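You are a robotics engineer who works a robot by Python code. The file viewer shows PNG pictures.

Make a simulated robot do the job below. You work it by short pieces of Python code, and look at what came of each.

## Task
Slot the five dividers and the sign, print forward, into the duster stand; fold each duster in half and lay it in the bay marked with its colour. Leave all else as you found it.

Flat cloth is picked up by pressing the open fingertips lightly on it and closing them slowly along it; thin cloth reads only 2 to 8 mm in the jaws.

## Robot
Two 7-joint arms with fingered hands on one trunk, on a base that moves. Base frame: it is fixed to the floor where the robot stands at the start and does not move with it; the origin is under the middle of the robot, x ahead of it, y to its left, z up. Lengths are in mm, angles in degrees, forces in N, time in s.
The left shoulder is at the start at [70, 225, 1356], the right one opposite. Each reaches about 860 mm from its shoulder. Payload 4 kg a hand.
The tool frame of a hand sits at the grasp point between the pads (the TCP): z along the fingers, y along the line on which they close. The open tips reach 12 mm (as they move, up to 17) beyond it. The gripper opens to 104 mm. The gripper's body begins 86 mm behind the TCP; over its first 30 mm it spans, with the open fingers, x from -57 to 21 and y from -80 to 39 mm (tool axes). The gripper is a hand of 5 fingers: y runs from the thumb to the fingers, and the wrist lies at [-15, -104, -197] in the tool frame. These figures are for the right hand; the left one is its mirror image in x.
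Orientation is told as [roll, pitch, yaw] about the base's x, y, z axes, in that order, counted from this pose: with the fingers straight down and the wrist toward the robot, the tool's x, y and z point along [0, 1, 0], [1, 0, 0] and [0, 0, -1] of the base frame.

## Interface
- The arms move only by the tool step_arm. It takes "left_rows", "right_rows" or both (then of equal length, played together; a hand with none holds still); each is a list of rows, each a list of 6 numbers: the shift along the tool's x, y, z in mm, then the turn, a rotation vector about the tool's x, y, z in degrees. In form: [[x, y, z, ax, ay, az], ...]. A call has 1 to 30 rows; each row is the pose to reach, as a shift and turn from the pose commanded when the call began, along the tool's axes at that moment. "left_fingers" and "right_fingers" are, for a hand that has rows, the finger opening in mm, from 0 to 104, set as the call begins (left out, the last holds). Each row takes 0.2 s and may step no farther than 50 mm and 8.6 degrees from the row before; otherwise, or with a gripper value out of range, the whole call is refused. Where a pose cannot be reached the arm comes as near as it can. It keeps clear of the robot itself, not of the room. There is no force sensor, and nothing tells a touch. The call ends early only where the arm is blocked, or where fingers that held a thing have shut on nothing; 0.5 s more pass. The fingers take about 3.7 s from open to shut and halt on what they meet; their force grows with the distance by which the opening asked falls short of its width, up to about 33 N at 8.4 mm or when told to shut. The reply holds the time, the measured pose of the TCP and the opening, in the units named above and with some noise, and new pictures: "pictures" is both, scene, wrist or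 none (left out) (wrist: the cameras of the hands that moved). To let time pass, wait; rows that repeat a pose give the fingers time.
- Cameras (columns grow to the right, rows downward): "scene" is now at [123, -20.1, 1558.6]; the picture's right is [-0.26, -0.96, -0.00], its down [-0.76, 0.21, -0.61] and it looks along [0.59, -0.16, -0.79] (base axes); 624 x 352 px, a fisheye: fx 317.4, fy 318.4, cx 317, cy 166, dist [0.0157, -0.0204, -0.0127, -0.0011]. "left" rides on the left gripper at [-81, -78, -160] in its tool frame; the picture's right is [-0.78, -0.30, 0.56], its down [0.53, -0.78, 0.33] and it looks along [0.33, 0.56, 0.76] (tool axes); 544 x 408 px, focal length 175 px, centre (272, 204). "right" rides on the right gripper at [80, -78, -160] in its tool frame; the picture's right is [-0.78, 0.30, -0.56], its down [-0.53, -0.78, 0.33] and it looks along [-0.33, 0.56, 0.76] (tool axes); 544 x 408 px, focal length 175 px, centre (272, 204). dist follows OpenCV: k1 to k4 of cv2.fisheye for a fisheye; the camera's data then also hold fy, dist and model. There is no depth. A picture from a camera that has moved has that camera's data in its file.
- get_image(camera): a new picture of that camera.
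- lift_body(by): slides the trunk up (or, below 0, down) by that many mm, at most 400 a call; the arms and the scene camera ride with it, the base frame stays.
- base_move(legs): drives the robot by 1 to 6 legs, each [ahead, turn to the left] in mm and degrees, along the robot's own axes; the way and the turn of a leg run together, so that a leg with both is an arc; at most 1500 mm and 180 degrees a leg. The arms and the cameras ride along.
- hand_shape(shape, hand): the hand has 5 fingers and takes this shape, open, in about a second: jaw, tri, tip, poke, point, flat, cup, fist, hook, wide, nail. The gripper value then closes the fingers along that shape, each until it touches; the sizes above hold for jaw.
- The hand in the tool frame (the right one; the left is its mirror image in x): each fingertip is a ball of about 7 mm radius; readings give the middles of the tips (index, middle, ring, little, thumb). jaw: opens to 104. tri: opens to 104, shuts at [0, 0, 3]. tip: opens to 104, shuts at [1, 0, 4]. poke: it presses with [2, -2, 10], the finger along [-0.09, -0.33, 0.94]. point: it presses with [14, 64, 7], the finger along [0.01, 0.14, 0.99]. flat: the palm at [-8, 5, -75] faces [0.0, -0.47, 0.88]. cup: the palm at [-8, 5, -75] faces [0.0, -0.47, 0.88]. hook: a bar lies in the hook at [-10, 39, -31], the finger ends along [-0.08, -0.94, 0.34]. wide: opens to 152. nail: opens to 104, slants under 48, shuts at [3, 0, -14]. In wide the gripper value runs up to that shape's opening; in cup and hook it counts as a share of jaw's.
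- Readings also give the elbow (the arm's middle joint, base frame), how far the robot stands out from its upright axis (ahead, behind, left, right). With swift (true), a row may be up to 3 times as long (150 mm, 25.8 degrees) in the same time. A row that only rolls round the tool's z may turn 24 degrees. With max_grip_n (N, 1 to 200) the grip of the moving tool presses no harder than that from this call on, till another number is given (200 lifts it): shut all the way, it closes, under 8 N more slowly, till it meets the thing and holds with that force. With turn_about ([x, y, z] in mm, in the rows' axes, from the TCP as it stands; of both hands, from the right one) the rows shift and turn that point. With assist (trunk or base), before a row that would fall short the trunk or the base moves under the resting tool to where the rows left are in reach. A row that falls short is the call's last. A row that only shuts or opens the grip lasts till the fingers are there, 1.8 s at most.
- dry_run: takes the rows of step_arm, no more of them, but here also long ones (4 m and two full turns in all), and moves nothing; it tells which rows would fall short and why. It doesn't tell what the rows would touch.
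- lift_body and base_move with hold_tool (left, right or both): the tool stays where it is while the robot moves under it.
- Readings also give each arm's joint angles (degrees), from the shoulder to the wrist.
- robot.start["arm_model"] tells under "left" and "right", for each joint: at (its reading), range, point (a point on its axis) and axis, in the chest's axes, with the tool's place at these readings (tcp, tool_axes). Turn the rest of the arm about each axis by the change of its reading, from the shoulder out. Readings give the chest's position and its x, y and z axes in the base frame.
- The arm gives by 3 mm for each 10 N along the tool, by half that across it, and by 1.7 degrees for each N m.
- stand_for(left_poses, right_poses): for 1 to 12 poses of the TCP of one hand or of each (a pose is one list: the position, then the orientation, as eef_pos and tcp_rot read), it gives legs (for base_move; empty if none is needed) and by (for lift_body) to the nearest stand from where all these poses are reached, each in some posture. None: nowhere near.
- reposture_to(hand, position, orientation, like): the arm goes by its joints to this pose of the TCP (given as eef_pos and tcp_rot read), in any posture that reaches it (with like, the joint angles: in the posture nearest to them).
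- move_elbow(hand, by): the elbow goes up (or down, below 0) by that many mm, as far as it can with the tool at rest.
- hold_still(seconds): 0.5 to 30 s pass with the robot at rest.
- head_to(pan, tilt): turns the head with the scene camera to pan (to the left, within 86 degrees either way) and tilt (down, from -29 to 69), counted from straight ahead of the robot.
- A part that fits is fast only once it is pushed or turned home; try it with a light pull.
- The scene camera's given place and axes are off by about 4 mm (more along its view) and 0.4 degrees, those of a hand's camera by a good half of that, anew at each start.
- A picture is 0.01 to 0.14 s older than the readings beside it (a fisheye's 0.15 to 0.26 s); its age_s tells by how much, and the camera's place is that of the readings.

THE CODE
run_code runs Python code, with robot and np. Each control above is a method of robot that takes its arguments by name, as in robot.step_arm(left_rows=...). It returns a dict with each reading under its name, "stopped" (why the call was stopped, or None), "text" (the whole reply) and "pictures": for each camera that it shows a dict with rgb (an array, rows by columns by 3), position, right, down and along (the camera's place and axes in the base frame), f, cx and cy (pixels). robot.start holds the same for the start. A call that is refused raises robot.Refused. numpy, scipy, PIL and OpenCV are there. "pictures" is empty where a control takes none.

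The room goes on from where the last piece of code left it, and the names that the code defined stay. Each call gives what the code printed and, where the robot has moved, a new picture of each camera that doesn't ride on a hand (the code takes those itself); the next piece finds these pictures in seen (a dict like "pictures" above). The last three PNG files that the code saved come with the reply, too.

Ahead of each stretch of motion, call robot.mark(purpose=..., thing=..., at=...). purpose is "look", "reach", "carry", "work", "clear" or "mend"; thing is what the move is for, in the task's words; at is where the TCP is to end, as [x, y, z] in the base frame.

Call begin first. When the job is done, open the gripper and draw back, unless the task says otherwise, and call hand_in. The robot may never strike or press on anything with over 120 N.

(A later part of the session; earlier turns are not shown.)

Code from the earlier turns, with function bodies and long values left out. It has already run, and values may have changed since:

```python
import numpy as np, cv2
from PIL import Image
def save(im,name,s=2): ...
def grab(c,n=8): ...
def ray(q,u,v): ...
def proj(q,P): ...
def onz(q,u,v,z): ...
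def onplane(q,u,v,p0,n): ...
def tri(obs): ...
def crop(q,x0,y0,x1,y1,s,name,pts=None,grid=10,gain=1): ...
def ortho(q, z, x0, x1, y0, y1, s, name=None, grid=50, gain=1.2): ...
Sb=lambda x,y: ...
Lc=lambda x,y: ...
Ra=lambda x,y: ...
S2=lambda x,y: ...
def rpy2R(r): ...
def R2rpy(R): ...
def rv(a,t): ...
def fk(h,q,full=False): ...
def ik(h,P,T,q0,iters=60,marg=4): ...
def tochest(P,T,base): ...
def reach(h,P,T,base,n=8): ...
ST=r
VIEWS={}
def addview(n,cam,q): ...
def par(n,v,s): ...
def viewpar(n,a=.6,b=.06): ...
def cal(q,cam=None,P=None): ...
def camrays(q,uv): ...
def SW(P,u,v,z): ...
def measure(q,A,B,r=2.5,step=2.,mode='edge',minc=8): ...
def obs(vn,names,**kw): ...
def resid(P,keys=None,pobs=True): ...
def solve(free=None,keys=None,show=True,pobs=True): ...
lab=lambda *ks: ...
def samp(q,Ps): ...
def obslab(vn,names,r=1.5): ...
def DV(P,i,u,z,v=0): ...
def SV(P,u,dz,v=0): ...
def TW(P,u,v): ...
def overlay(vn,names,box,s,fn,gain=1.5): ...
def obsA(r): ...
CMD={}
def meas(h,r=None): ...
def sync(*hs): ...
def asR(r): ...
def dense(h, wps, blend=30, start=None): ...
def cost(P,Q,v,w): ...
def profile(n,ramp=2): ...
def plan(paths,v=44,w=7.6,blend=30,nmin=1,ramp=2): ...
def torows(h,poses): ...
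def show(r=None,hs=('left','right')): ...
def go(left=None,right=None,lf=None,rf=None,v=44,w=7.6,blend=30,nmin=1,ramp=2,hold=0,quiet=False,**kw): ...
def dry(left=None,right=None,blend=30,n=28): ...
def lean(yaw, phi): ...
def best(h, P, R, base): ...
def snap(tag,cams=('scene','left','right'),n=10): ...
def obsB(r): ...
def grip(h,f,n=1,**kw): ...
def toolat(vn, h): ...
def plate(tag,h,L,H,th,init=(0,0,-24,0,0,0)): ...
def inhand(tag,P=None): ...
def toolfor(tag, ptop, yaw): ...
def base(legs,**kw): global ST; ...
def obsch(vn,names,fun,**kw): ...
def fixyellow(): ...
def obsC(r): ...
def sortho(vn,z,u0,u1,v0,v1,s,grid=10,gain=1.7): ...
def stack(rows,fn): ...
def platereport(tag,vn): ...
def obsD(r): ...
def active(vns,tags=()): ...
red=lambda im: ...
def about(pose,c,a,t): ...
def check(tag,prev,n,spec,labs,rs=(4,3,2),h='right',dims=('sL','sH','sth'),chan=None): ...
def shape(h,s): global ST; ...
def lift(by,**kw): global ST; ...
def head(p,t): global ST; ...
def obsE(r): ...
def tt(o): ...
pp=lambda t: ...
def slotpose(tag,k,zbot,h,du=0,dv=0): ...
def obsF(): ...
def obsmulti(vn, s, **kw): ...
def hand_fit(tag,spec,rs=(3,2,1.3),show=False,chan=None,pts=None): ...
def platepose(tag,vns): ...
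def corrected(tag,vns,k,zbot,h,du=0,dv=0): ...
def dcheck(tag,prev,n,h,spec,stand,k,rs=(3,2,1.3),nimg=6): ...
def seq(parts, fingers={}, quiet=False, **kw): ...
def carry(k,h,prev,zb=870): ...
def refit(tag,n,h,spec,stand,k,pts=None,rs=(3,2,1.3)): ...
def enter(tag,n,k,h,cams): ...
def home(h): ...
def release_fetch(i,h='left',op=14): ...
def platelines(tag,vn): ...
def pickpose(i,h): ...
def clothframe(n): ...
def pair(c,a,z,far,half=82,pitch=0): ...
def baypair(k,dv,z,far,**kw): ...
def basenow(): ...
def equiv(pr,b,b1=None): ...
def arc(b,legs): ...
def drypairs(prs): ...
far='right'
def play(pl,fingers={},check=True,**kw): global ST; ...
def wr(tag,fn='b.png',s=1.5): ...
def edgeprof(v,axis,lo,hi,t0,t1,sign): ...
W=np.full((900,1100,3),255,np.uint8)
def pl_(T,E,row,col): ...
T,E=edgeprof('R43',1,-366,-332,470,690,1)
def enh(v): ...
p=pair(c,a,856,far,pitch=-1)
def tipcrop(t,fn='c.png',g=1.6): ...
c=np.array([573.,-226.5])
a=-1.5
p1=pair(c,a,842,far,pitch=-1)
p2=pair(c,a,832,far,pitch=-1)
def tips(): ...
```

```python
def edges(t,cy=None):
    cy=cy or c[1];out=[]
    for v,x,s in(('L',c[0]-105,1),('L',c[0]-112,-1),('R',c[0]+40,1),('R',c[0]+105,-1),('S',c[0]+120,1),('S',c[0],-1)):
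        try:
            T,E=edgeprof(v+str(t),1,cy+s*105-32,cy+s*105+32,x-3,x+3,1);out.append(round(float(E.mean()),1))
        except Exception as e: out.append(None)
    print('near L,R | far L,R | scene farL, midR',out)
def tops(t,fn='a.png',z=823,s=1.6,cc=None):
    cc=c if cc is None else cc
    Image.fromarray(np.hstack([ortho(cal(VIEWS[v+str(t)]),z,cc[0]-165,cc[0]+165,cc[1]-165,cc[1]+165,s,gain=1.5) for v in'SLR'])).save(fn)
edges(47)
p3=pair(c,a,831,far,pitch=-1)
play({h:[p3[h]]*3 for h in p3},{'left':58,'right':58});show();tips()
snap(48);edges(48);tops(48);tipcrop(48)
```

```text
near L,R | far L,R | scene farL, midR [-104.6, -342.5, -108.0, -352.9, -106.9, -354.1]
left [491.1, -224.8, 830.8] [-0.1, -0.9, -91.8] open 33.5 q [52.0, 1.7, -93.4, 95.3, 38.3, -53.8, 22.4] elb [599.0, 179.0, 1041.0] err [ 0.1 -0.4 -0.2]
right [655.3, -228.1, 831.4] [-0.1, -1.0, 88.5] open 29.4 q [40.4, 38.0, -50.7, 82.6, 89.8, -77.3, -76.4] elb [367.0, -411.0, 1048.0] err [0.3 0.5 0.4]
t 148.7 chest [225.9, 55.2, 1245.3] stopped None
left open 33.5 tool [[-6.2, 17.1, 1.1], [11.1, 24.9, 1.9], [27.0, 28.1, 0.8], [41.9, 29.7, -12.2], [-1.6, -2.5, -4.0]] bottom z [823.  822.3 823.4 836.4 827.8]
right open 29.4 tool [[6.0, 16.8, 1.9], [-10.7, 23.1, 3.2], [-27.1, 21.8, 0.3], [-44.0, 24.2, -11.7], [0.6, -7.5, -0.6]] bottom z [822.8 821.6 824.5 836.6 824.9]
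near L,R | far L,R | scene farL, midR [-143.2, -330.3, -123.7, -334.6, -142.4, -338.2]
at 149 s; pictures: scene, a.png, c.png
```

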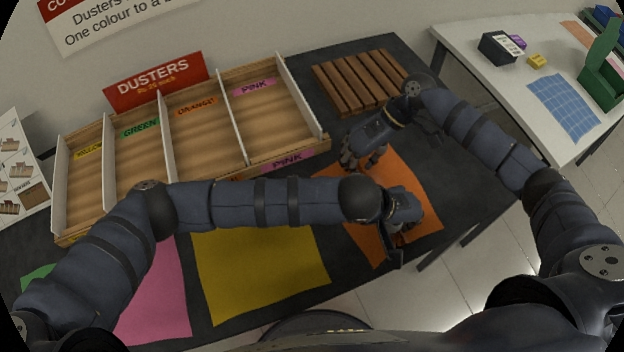

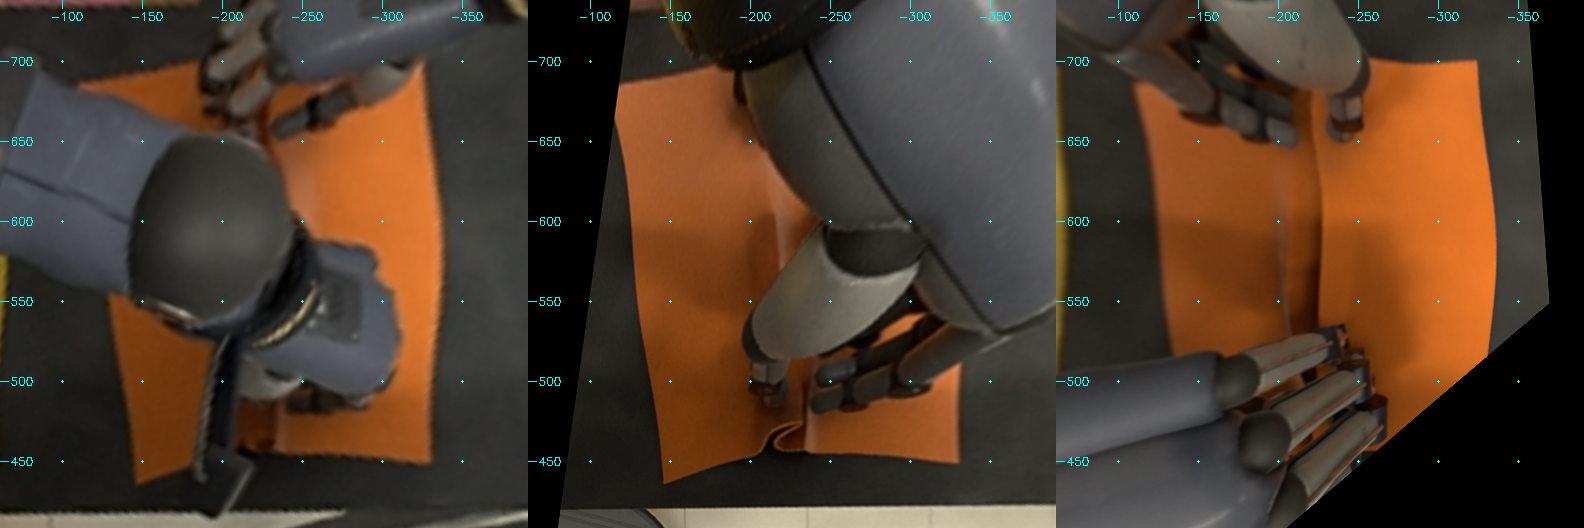

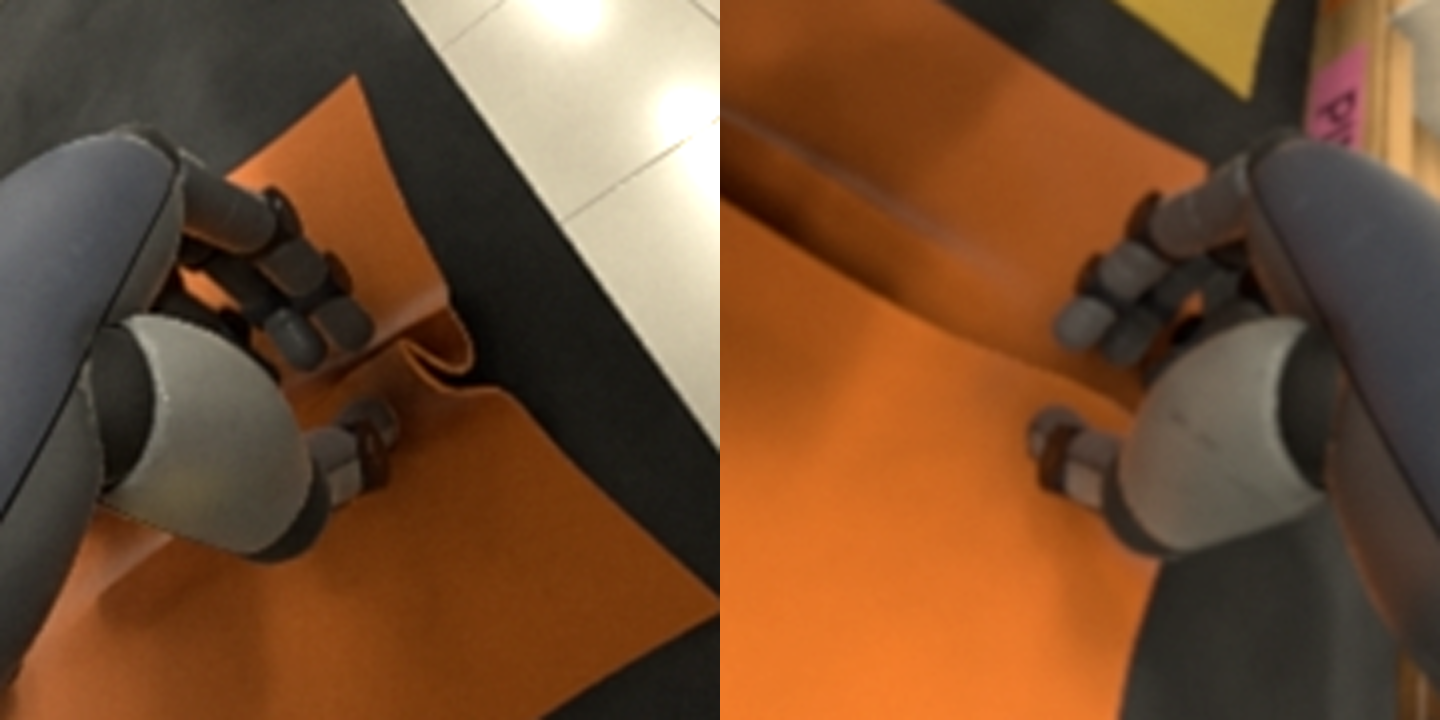

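```python
def both(f,n,pr=None,**kw):
    pr=pr or CMD
    try: play({h:[pr[h]]*n for h in('left','right')},{'left':f,'right':f},**kw)
    except RuntimeError as e: print(e)
both(0,5,p3,max_grip_n=15);show();tips()
snap(49);edges(49);tops(49);tipcrop(49)
```

```text
left [490.8, -225.0, 832.5] [-0.1, -1.1, -91.8] open 10.3 q [52.0, 1.8, -93.3, 95.6, 38.3, -53.7, 22.5] elb [600.0, 180.0, 1041.0] err [-0.2 -0.6  1.5]
right [654.7, -229.0, 831.8] [-0.1, -0.9, 88.5] open 9.2 q [40.4, 38.1, -50.7, 82.6, 89.7, -77.3, -76.3] elb [366.0, -412.0, 1049.0] err [-0.3 -0.4  0.8]
t 150.7 chest [225.6, 55.4, 1245.5] stopped None
left open 10.3 tool [[-5.9, 13.2, 3.4], [10.1, 9.2, 2.4], [26.7, 7.7, -0.2], [42.5, 10.2, -11.6], [0.2, -6.2, -0.1]] bottom z [822.4 823.3 825.8 837.2 825.5]
right open 9.2 tool [[6.6, 8.2, 1.3], [-10.8, 10.3, 3.3], [-27.5, 8.3, 0.2], [-43.0, 9.2, -11.5], [0.1, -0.7, -1.0]] bottom z [823.6 821.7 824.8 836.5 825.8]
near L,R | far L,R | scene farL, midR [-145.5, -324.4, -128.6, -327.1, -140.0, -330.0]
at 151 s; pictures: scene, a.png, c.png
```

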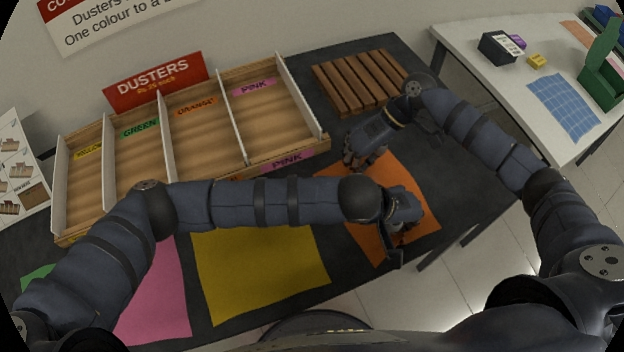

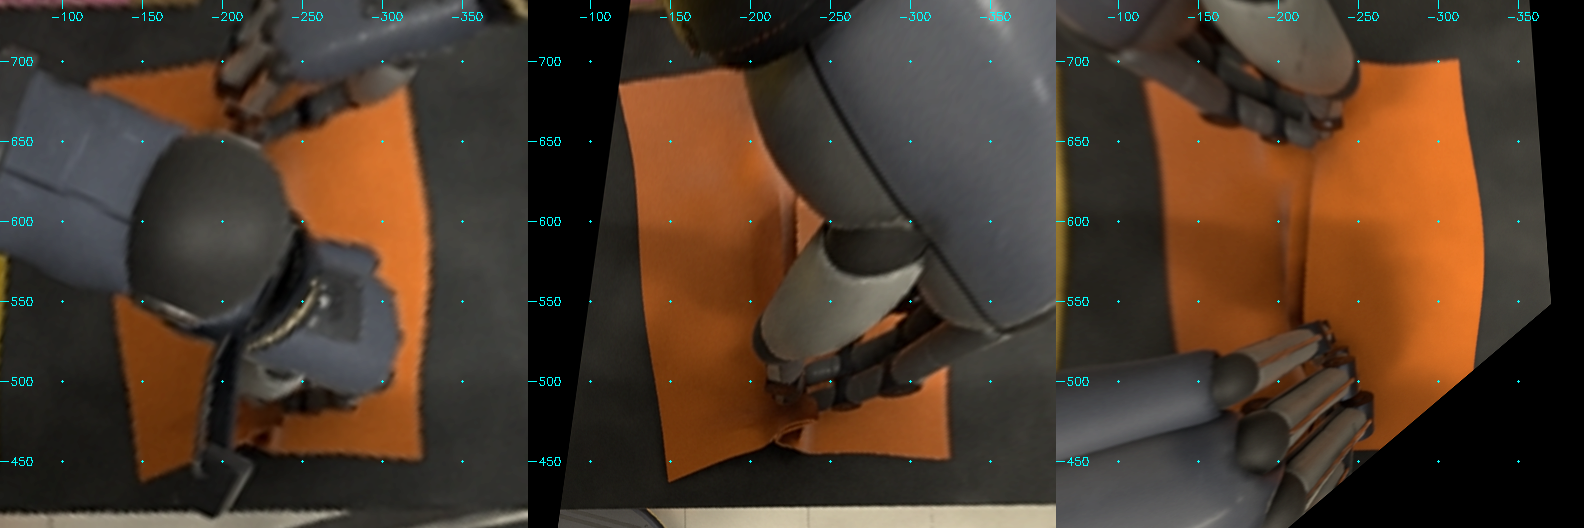

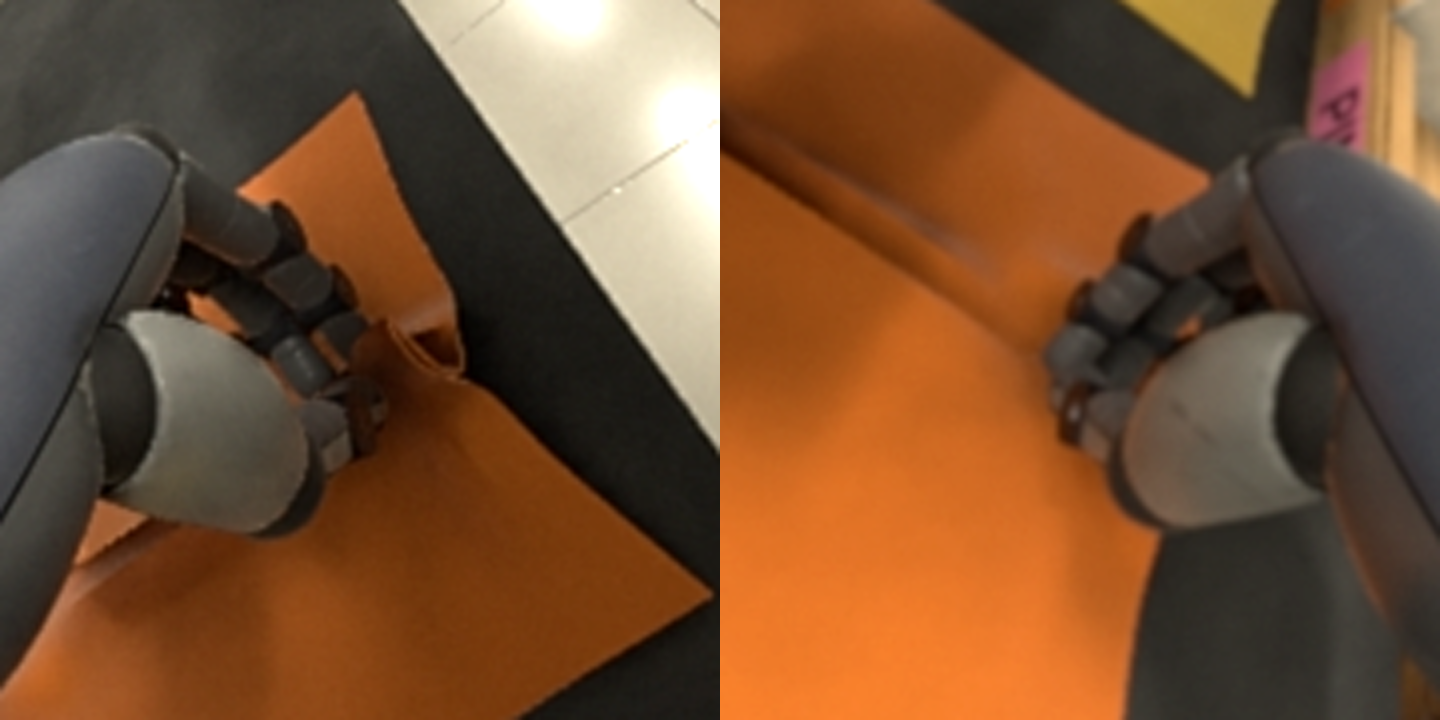

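```python
p=pair(c,a,861,far,pitch=-1)
robot.mark(purpose='work',thing='orange duster',at=p['right'][0].round(0).tolist())
try: go(left=[p['left']],right=[p['right']],v=10,ramp=1)
except RuntimeError as e: print(e)
tips();snap(50);wr(50);tops(50);tipcrop(50)
```

```text
STOPPED clock: 152.1
left_eef_pos: [491.1, -225.0, 861.3]
left_tcp_rot: [-0.1, -1.0, -91.8]
left_opening: 6.0
left_shape: jaw
left_fingertips: [[-5.8, 10.3, 3.5], [9.3, 8.5, 3.3], [28.7, 4.6, 0.8], [42.2, 5.6, -12.2], [-0.7, -5.7, 1.2]]
left_joint angles: [54.2, 1.7, -91.4, 98.9, 40.2, -57.5, 23.4]
left_elbow: [607.0, 178.0, 1052.0]
right_eef_pos: [654.7, -229.2, 860.8]
right_tcp_rot: [0.0, -0.9, 88.5]
right_opening: 0.0
right_shape: jaw
right_fingertips: [[5.9, 4.5, 5.1], [-10.7, 3.3, 3.8], [-27.3, 2.8, -0.5], [-42.7, 3.0, -11.5], [0.2, -4.9, 2.9]]
right_joint angles: [42.0, 39.4, -49.6, 86.1, 90.7, -79.5, -73.0]
right_elbow: [367.0, -419.0, 1058.0]
left joints allow a turn about the tool's z of: [90.0, -60.0]
right joints allow a turn about the tool's z of: [110.0, -120.0]
trunk travel left (down, up): [-740.0, 200.0]
robot x, y, heading: [222.6, 55.7, -14.9]
stands out: [580.0, 270.0, 310.0, 500.0]
chest position: [226.1, 55.1, 1245.4]
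chest axes: [[0.9673, -0.2537, -0.0002], [0.2537, 0.9673, 0.0002], [0.0001, -0.0002, 1.0]]
head pan, tilt: [-8.0, 57.1]
stopped in row 4 (right hand): the held thing left the tool; the commanded pose is now the measured one
stopped
left open 6.0 tool [[-5.8, 10.3, 3.5], [9.3, 8.5, 3.3], [28.7, 4.6, 0.8], [42.2, 5.6, -12.2], [-0.7, -5.7, 1.2]] bottom z [851.  851.1 853.5 866.5 853. ]
right open 0.0 tool [[5.9, 4.5, 5.1], [-10.7, 3.3, 3.8], [-27.3, 2.8, -0.5], [-42.7, 3.0, -11.5], [0.2, -4.9, 2.9]] bottom z [848.8 850.1 854.3 865.3 850.8]
at 152 s; pictures: scene, b.png, a.png, c.png
```

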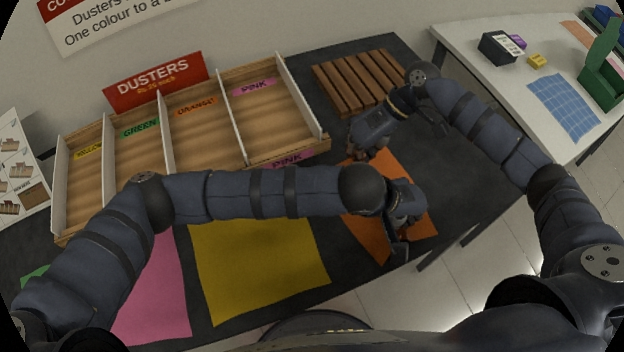

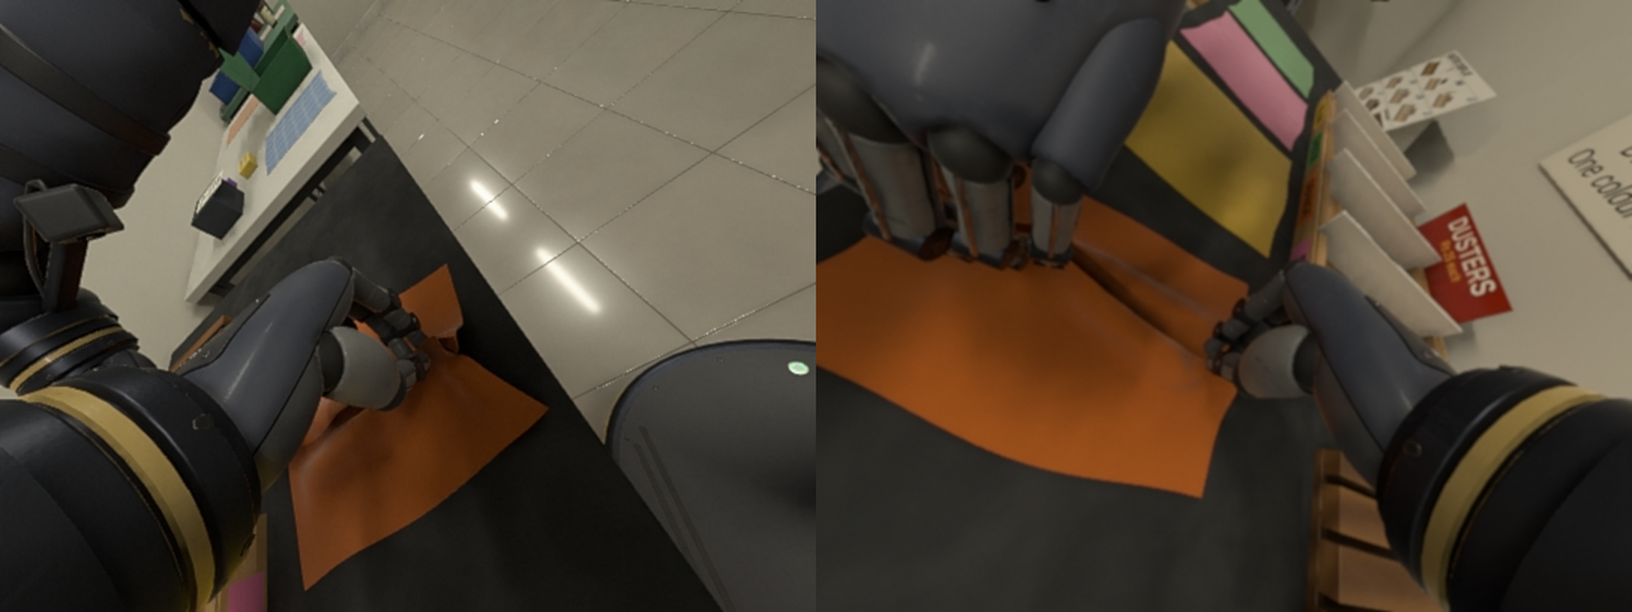

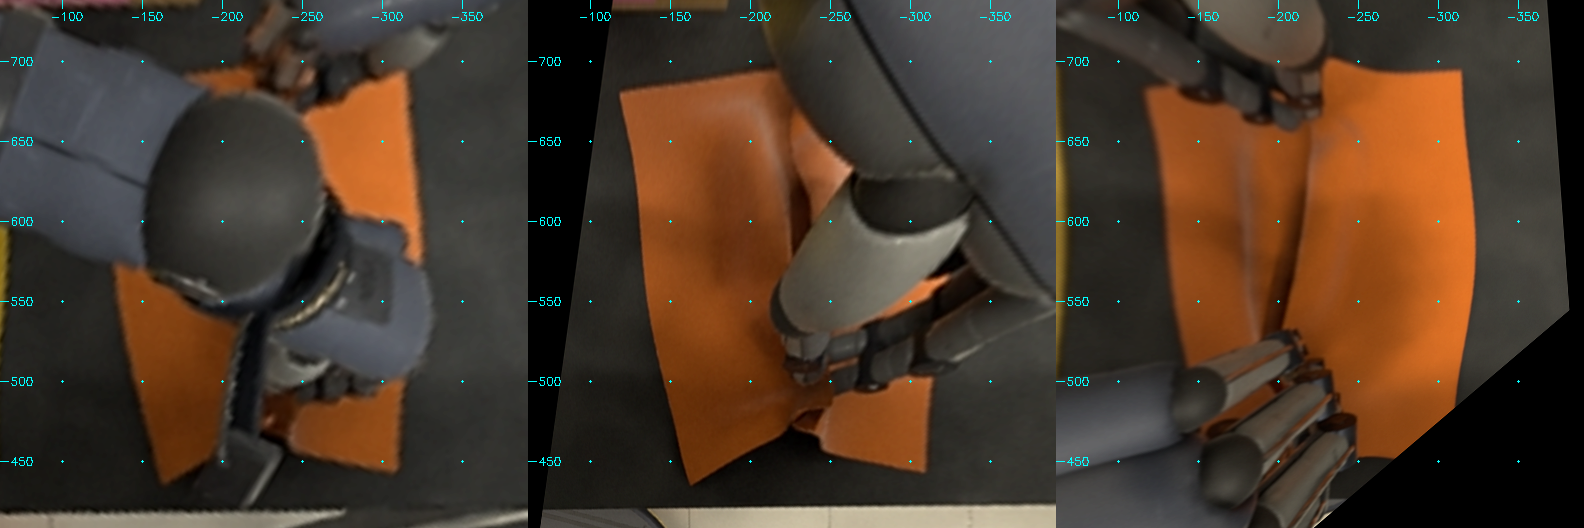

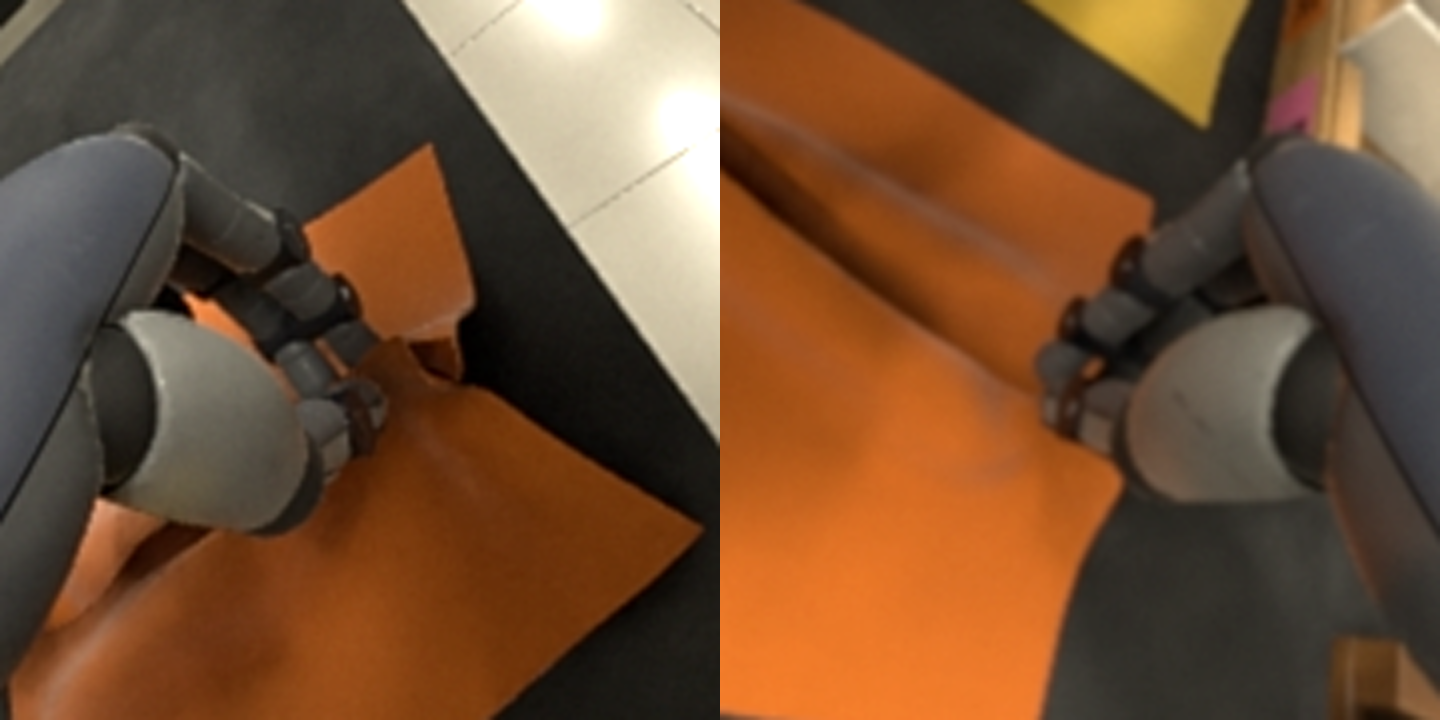

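```python
robot.mark(purpose='mend',thing='orange duster',at=[655,-228,835])
CMD['right']=p['right'];CMD['left']=p['left']
sync()
play({'right':[CMD['right']]},{'right':50});show();tips()
snap(51);wr(51);tops(51,s=1.7);tipcrop(51)
```

```text
left [491.1, -225.0, 861.1] [-0.1, -1.0, -91.8] open 6.0 q [54.2, 1.7, -91.4, 98.8, 40.2, -57.4, 23.3] elb [607.0, 178.0, 1052.0] err [ 0.   0.  -0.2]
right [654.9, -229.1, 860.8] [0.0, -0.9, 88.5] open 48.8 q [42.0, 39.4, -49.7, 86.1, 90.7, -79.5, -73.0] elb [367.0, -419.0, 1058.0] err [0.2 0.1 0. ]
t 153.2 chest [226.1, 55.2, 1245.4] stopped None
left open 6.0 tool [[-5.8, 10.3, 3.5], [9.3, 8.5, 3.3], [28.7, 4.6, 0.8], [42.2, 5.6, -12.2], [-0.7, -5.7, 1.2]] bottom z [850.8 850.9 853.3 866.3 852.8]
right open 48.8 tool [[6.7, 32.0, 4.5], [-11.2, 32.7, 4.5], [-27.8, 31.9, 0.0], [-43.3, 33.3, -12.1], [-0.1, -33.5, 2.7]] bottom z [849.8 849.8 854.3 866.4 850.6]
at 153 s; pictures: scene, b.png, a.png, c.png
```

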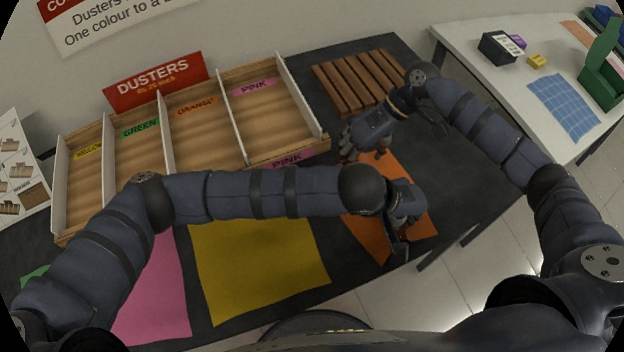

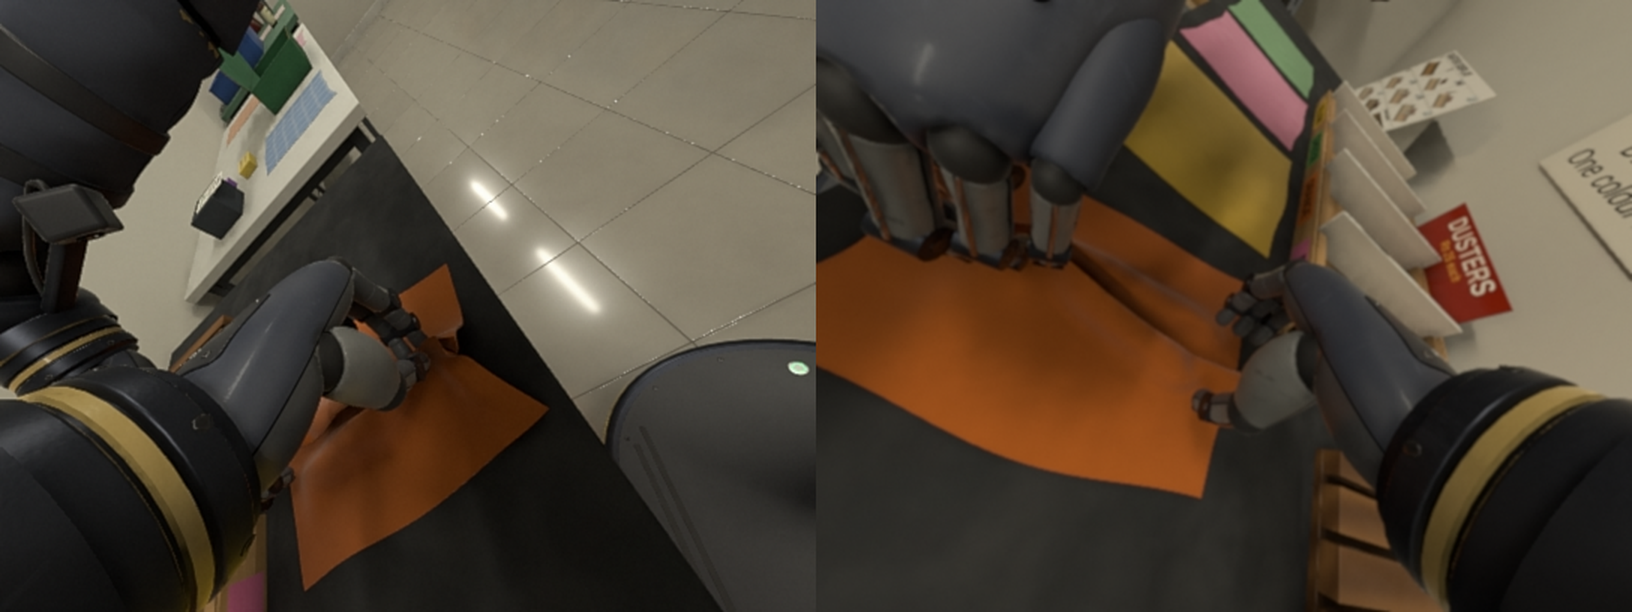

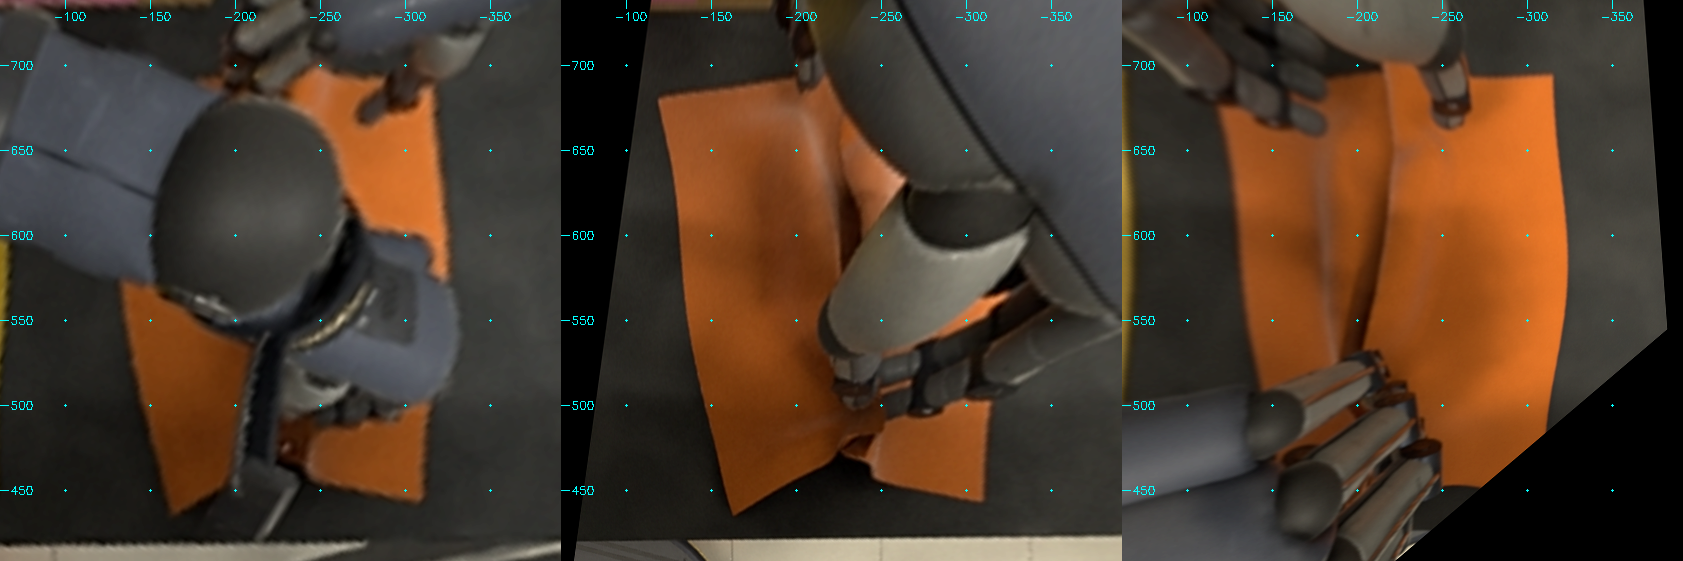

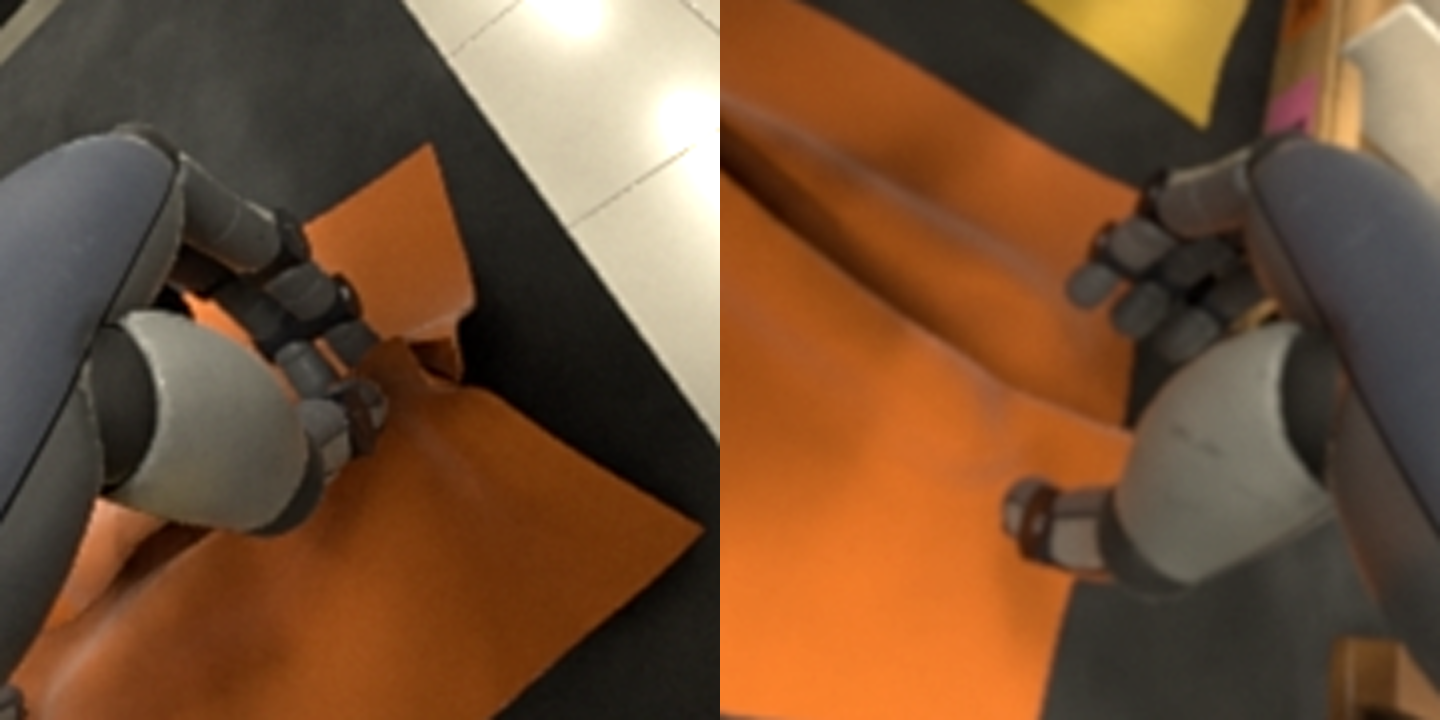

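```python
show()
p1=pair(c,a,837,far,pitch=-1);p3=pair(c,a,831,far,pitch=-1)
robot.mark(purpose='mend',thing='orange duster',at=p3['right'][0].round(0).tolist())
seq([({h:[p1[h]] for h in p1},dict(v=12,ramp=1)),({h:[p3[h]] for h in p1},dict(v=4,ramp=1))])
tips()
play({h:[p3[h]]*13 for h in p3},{'left':86,'right':102});show();tips()
snap(52);edges(52);tops(52);tipcrop(52);wr(52)
```

```text
left [491.1, -225.0, 861.1] [-0.1, -1.0, -91.8] open 6.0 q [54.2, 1.7, -91.4, 98.8, 40.2, -57.4, 23.3] elb [607.0, 178.0, 1052.0] err [ 0.   0.  -0.2]
right [654.9, -229.1, 860.8] [0.0, -0.9, 88.5] open 48.8 q [42.0, 39.4, -49.7, 86.1, 90.7, -79.5, -73.0] elb [367.0, -419.0, 1058.0] err [0.2 0.1 0. ]
t 153.2 chest [226.1, 55.2, 1245.4] stopped None
left [491.5, -224.8, 835.0] [0.0, -1.3, -91.7] open 6.0 q [51.8, 1.9, -92.8, 95.8, 38.1, -54.1, 22.2] elb [599.0, 181.0, 1040.0] err [ 0.5 -0.4  4. ]
right [655.1, -228.4, 833.0] [-0.1, -0.8, 88.5] open 49.1 q [40.3, 38.0, -50.3, 82.7, 89.4, -77.6, -76.2] elb [366.0, -411.0, 1048.0] err [0.1 0.2 2. ]
t 154.8 chest [225.6, 56.0, 1245.7] stopped None
left open 6.0 tool [[-5.8, 10.3, 3.5], [9.8, 7.7, 4.2], [28.7, 4.6, 0.8], [42.2, 5.6, -12.2], [-0.7, -5.7, 1.2]] bottom z [824.7 824.  827.3 840.3 826.7]
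right open 49.1 tool [[6.7, 32.0, 4.5], [-11.2, 32.7, 4.5], [-27.8, 31.9, 0.0], [-43.3, 33.3, -12.1], [-0.1, -33.5, 2.7]] bottom z [821.9 822.  826.5 838.6 822.8]
left [490.7, -224.0, 832.5] [0.0, -0.8, -91.3] open 80.8 q [51.5, 1.7, -92.9, 95.7, 37.7, -54.7, 22.7] elb [598.1, 180.0, 1039.0] err [-0.3  0.4  1.5]
right [654.7, -228.5, 831.8] [-0.1, -0.9, 88.5] open 101.4 q [40.2, 37.9, -50.3, 82.7, 89.4, -77.5, -76.2] elb [366.0, -411.0, 1048.0] err [-0.3  0.1  0.8]
t 158.4 chest [225.7, 55.6, 1245.4] stopped None
left open 80.8 tool [[-5.8, 48.2, 4.2], [11.3, 48.1, 3.7], [28.0, 42.9, -0.2], [41.9, 44.7, -12.7], [0.0, -49.2, 3.1]] bottom z [822.  822.5 826.3 838.8 821.7]
right open 101.4 tool [[5.6, 56.2, 4.3], [-11.3, 57.8, 4.2], [-27.9, 58.5, -0.2], [-43.7, 56.2, -18.6], [0.1, -58.9, 1.4]] bottom z [821.4 821.5 826.  844.4 822.5]
near L,R | far L,R | scene farL, midR [-138.2, -341.6, -117.3, -330.2, -119.3, -338.6]
at 158 s; pictures: scene, a.png, c.png, b.png
```

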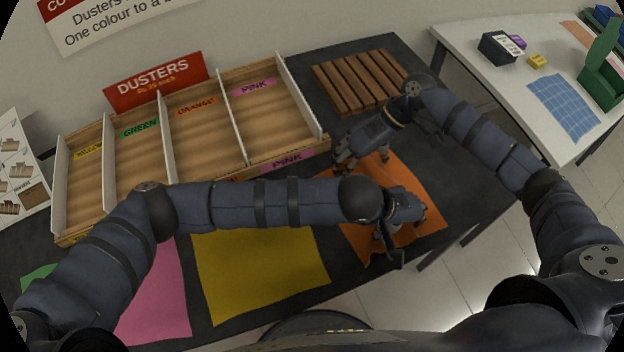

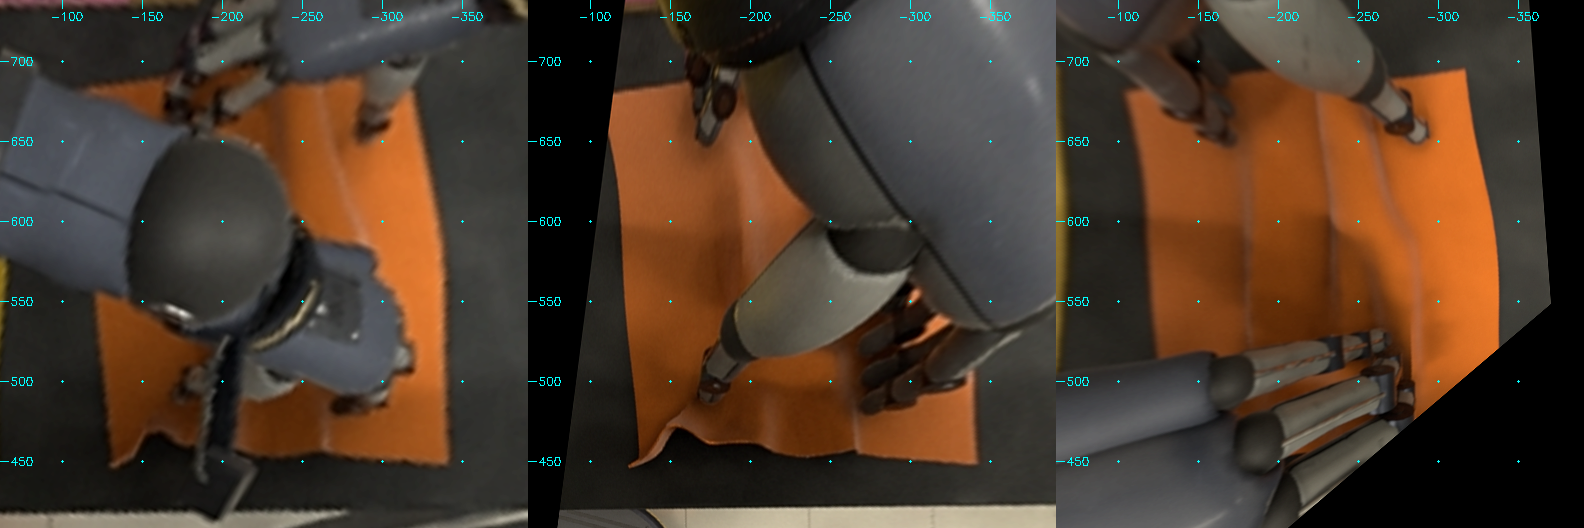

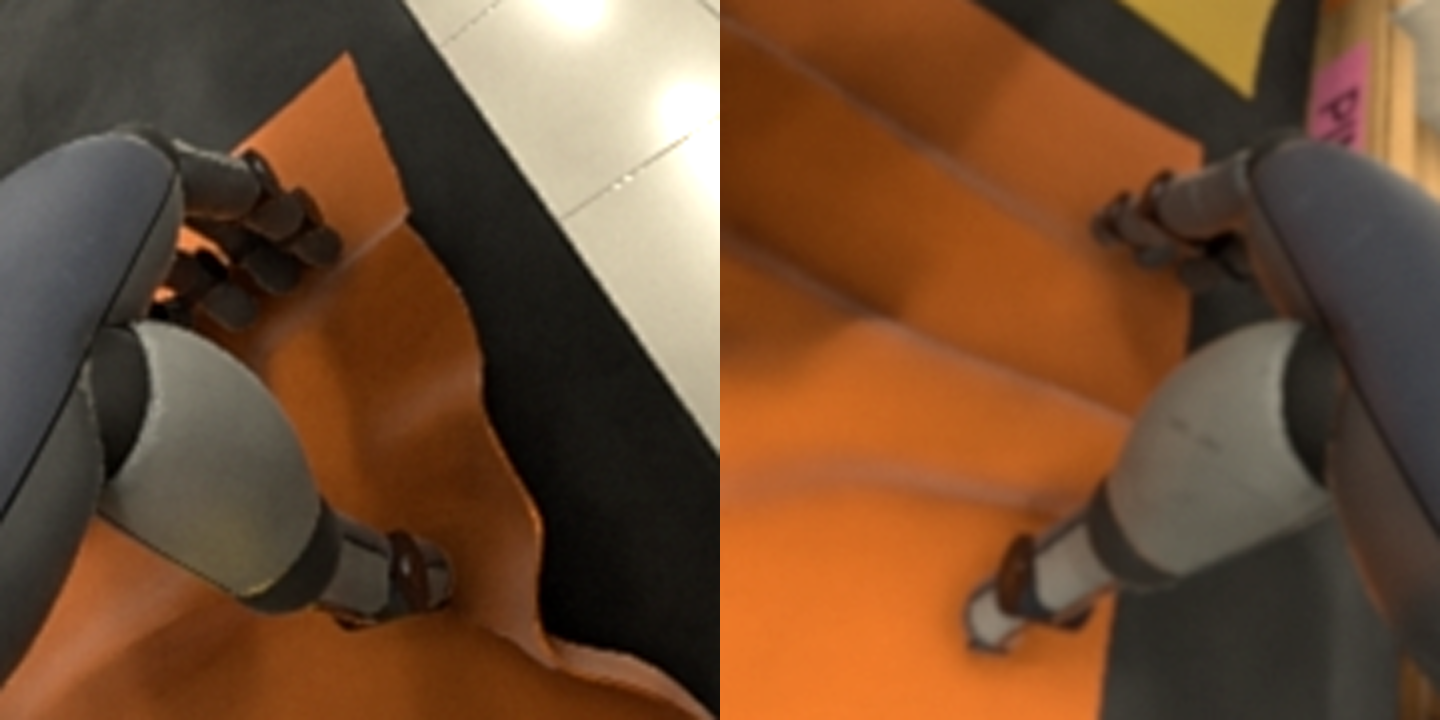

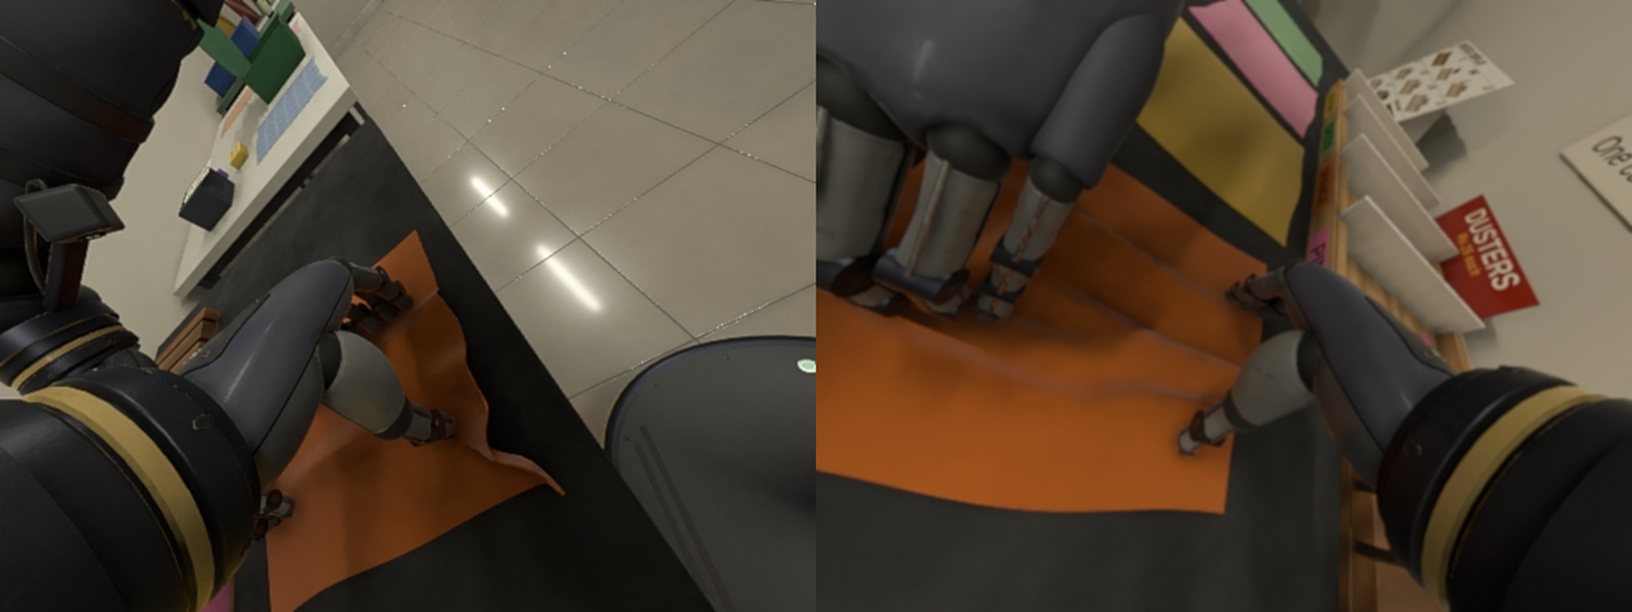

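```python
pr_=pair(c,a,835.3,far,pitch=-7)['right'];pl0=pair(c,a,830,far,pitch=-1.8)['left']
Rr=pr_[1];Pr=pr_[0];Pl,Rl=pl0
robot.mark(purpose='mend',thing='orange duster',at=(Pr+[0,-36,0]).round(0).tolist())
rowsR=plan({'right':[(Pr,Rr)]},v=4,w=3.5,ramp=1)['right'];n0=len(rowsR)
n1=6
rowsR+=[(Pr+np.array([0,-36.,0])*(i+1)/n1,Rr) for i in range(n1)]
n=len(rowsR);rowsL=[(Pl+np.array([0,12.,0])*min(1,(i+1)/5),Rl) for i in range(n)]
play({'left':rowsL,'right':rowsR},{'left':104});show();tips()
snap(53);edges(53);tops(53);tipcrop(53);wr(53)
```

```text
left [490.8, -210.8, 831.2] [0.1, -1.6, -91.3] open 92.2 q [50.8, 4.3, -93.0, 98.6, 36.3, -54.2, 23.2] elb [599.0, 195.0, 1036.0] err [-0.2  1.6  1.2]
right [654.7, -263.7, 837.6] [-0.1, -6.9, 88.3] open 93.1 q [39.4, 39.7, -45.9, 76.0, 97.0, -80.9, -85.5] elb [358.0, -418.0, 1051.0] err [-0.3  0.9  2.3]
t 160.7 chest [225.7, 56.1, 1245.4] stopped None
left open 92.2 tool [[-6.1, 58.5, 2.9], [11.3, 58.9, 4.2], [27.7, 58.9, -0.4], [43.2, 56.8, -18.9], [-1.8, -57.2, 0.1]] bottom z [822.9 821.7 826.3 844.8 822.5]
right open 93.1 tool [[5.6, 56.2, 4.3], [-11.3, 57.8, 4.2], [-27.9, 58.5, -0.2], [-43.7, 56.2, -18.6], [0.9, -53.4, 1.7]] bottom z [833.1 833.4 837.9 855.9 822.5]
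near L,R | far L,R | scene farL, midR [-130.2, -342.7, -117.1, -338.3, -141.3, -343.6]
at 162 s; pictures: scene, a.png, c.png, b.png
```

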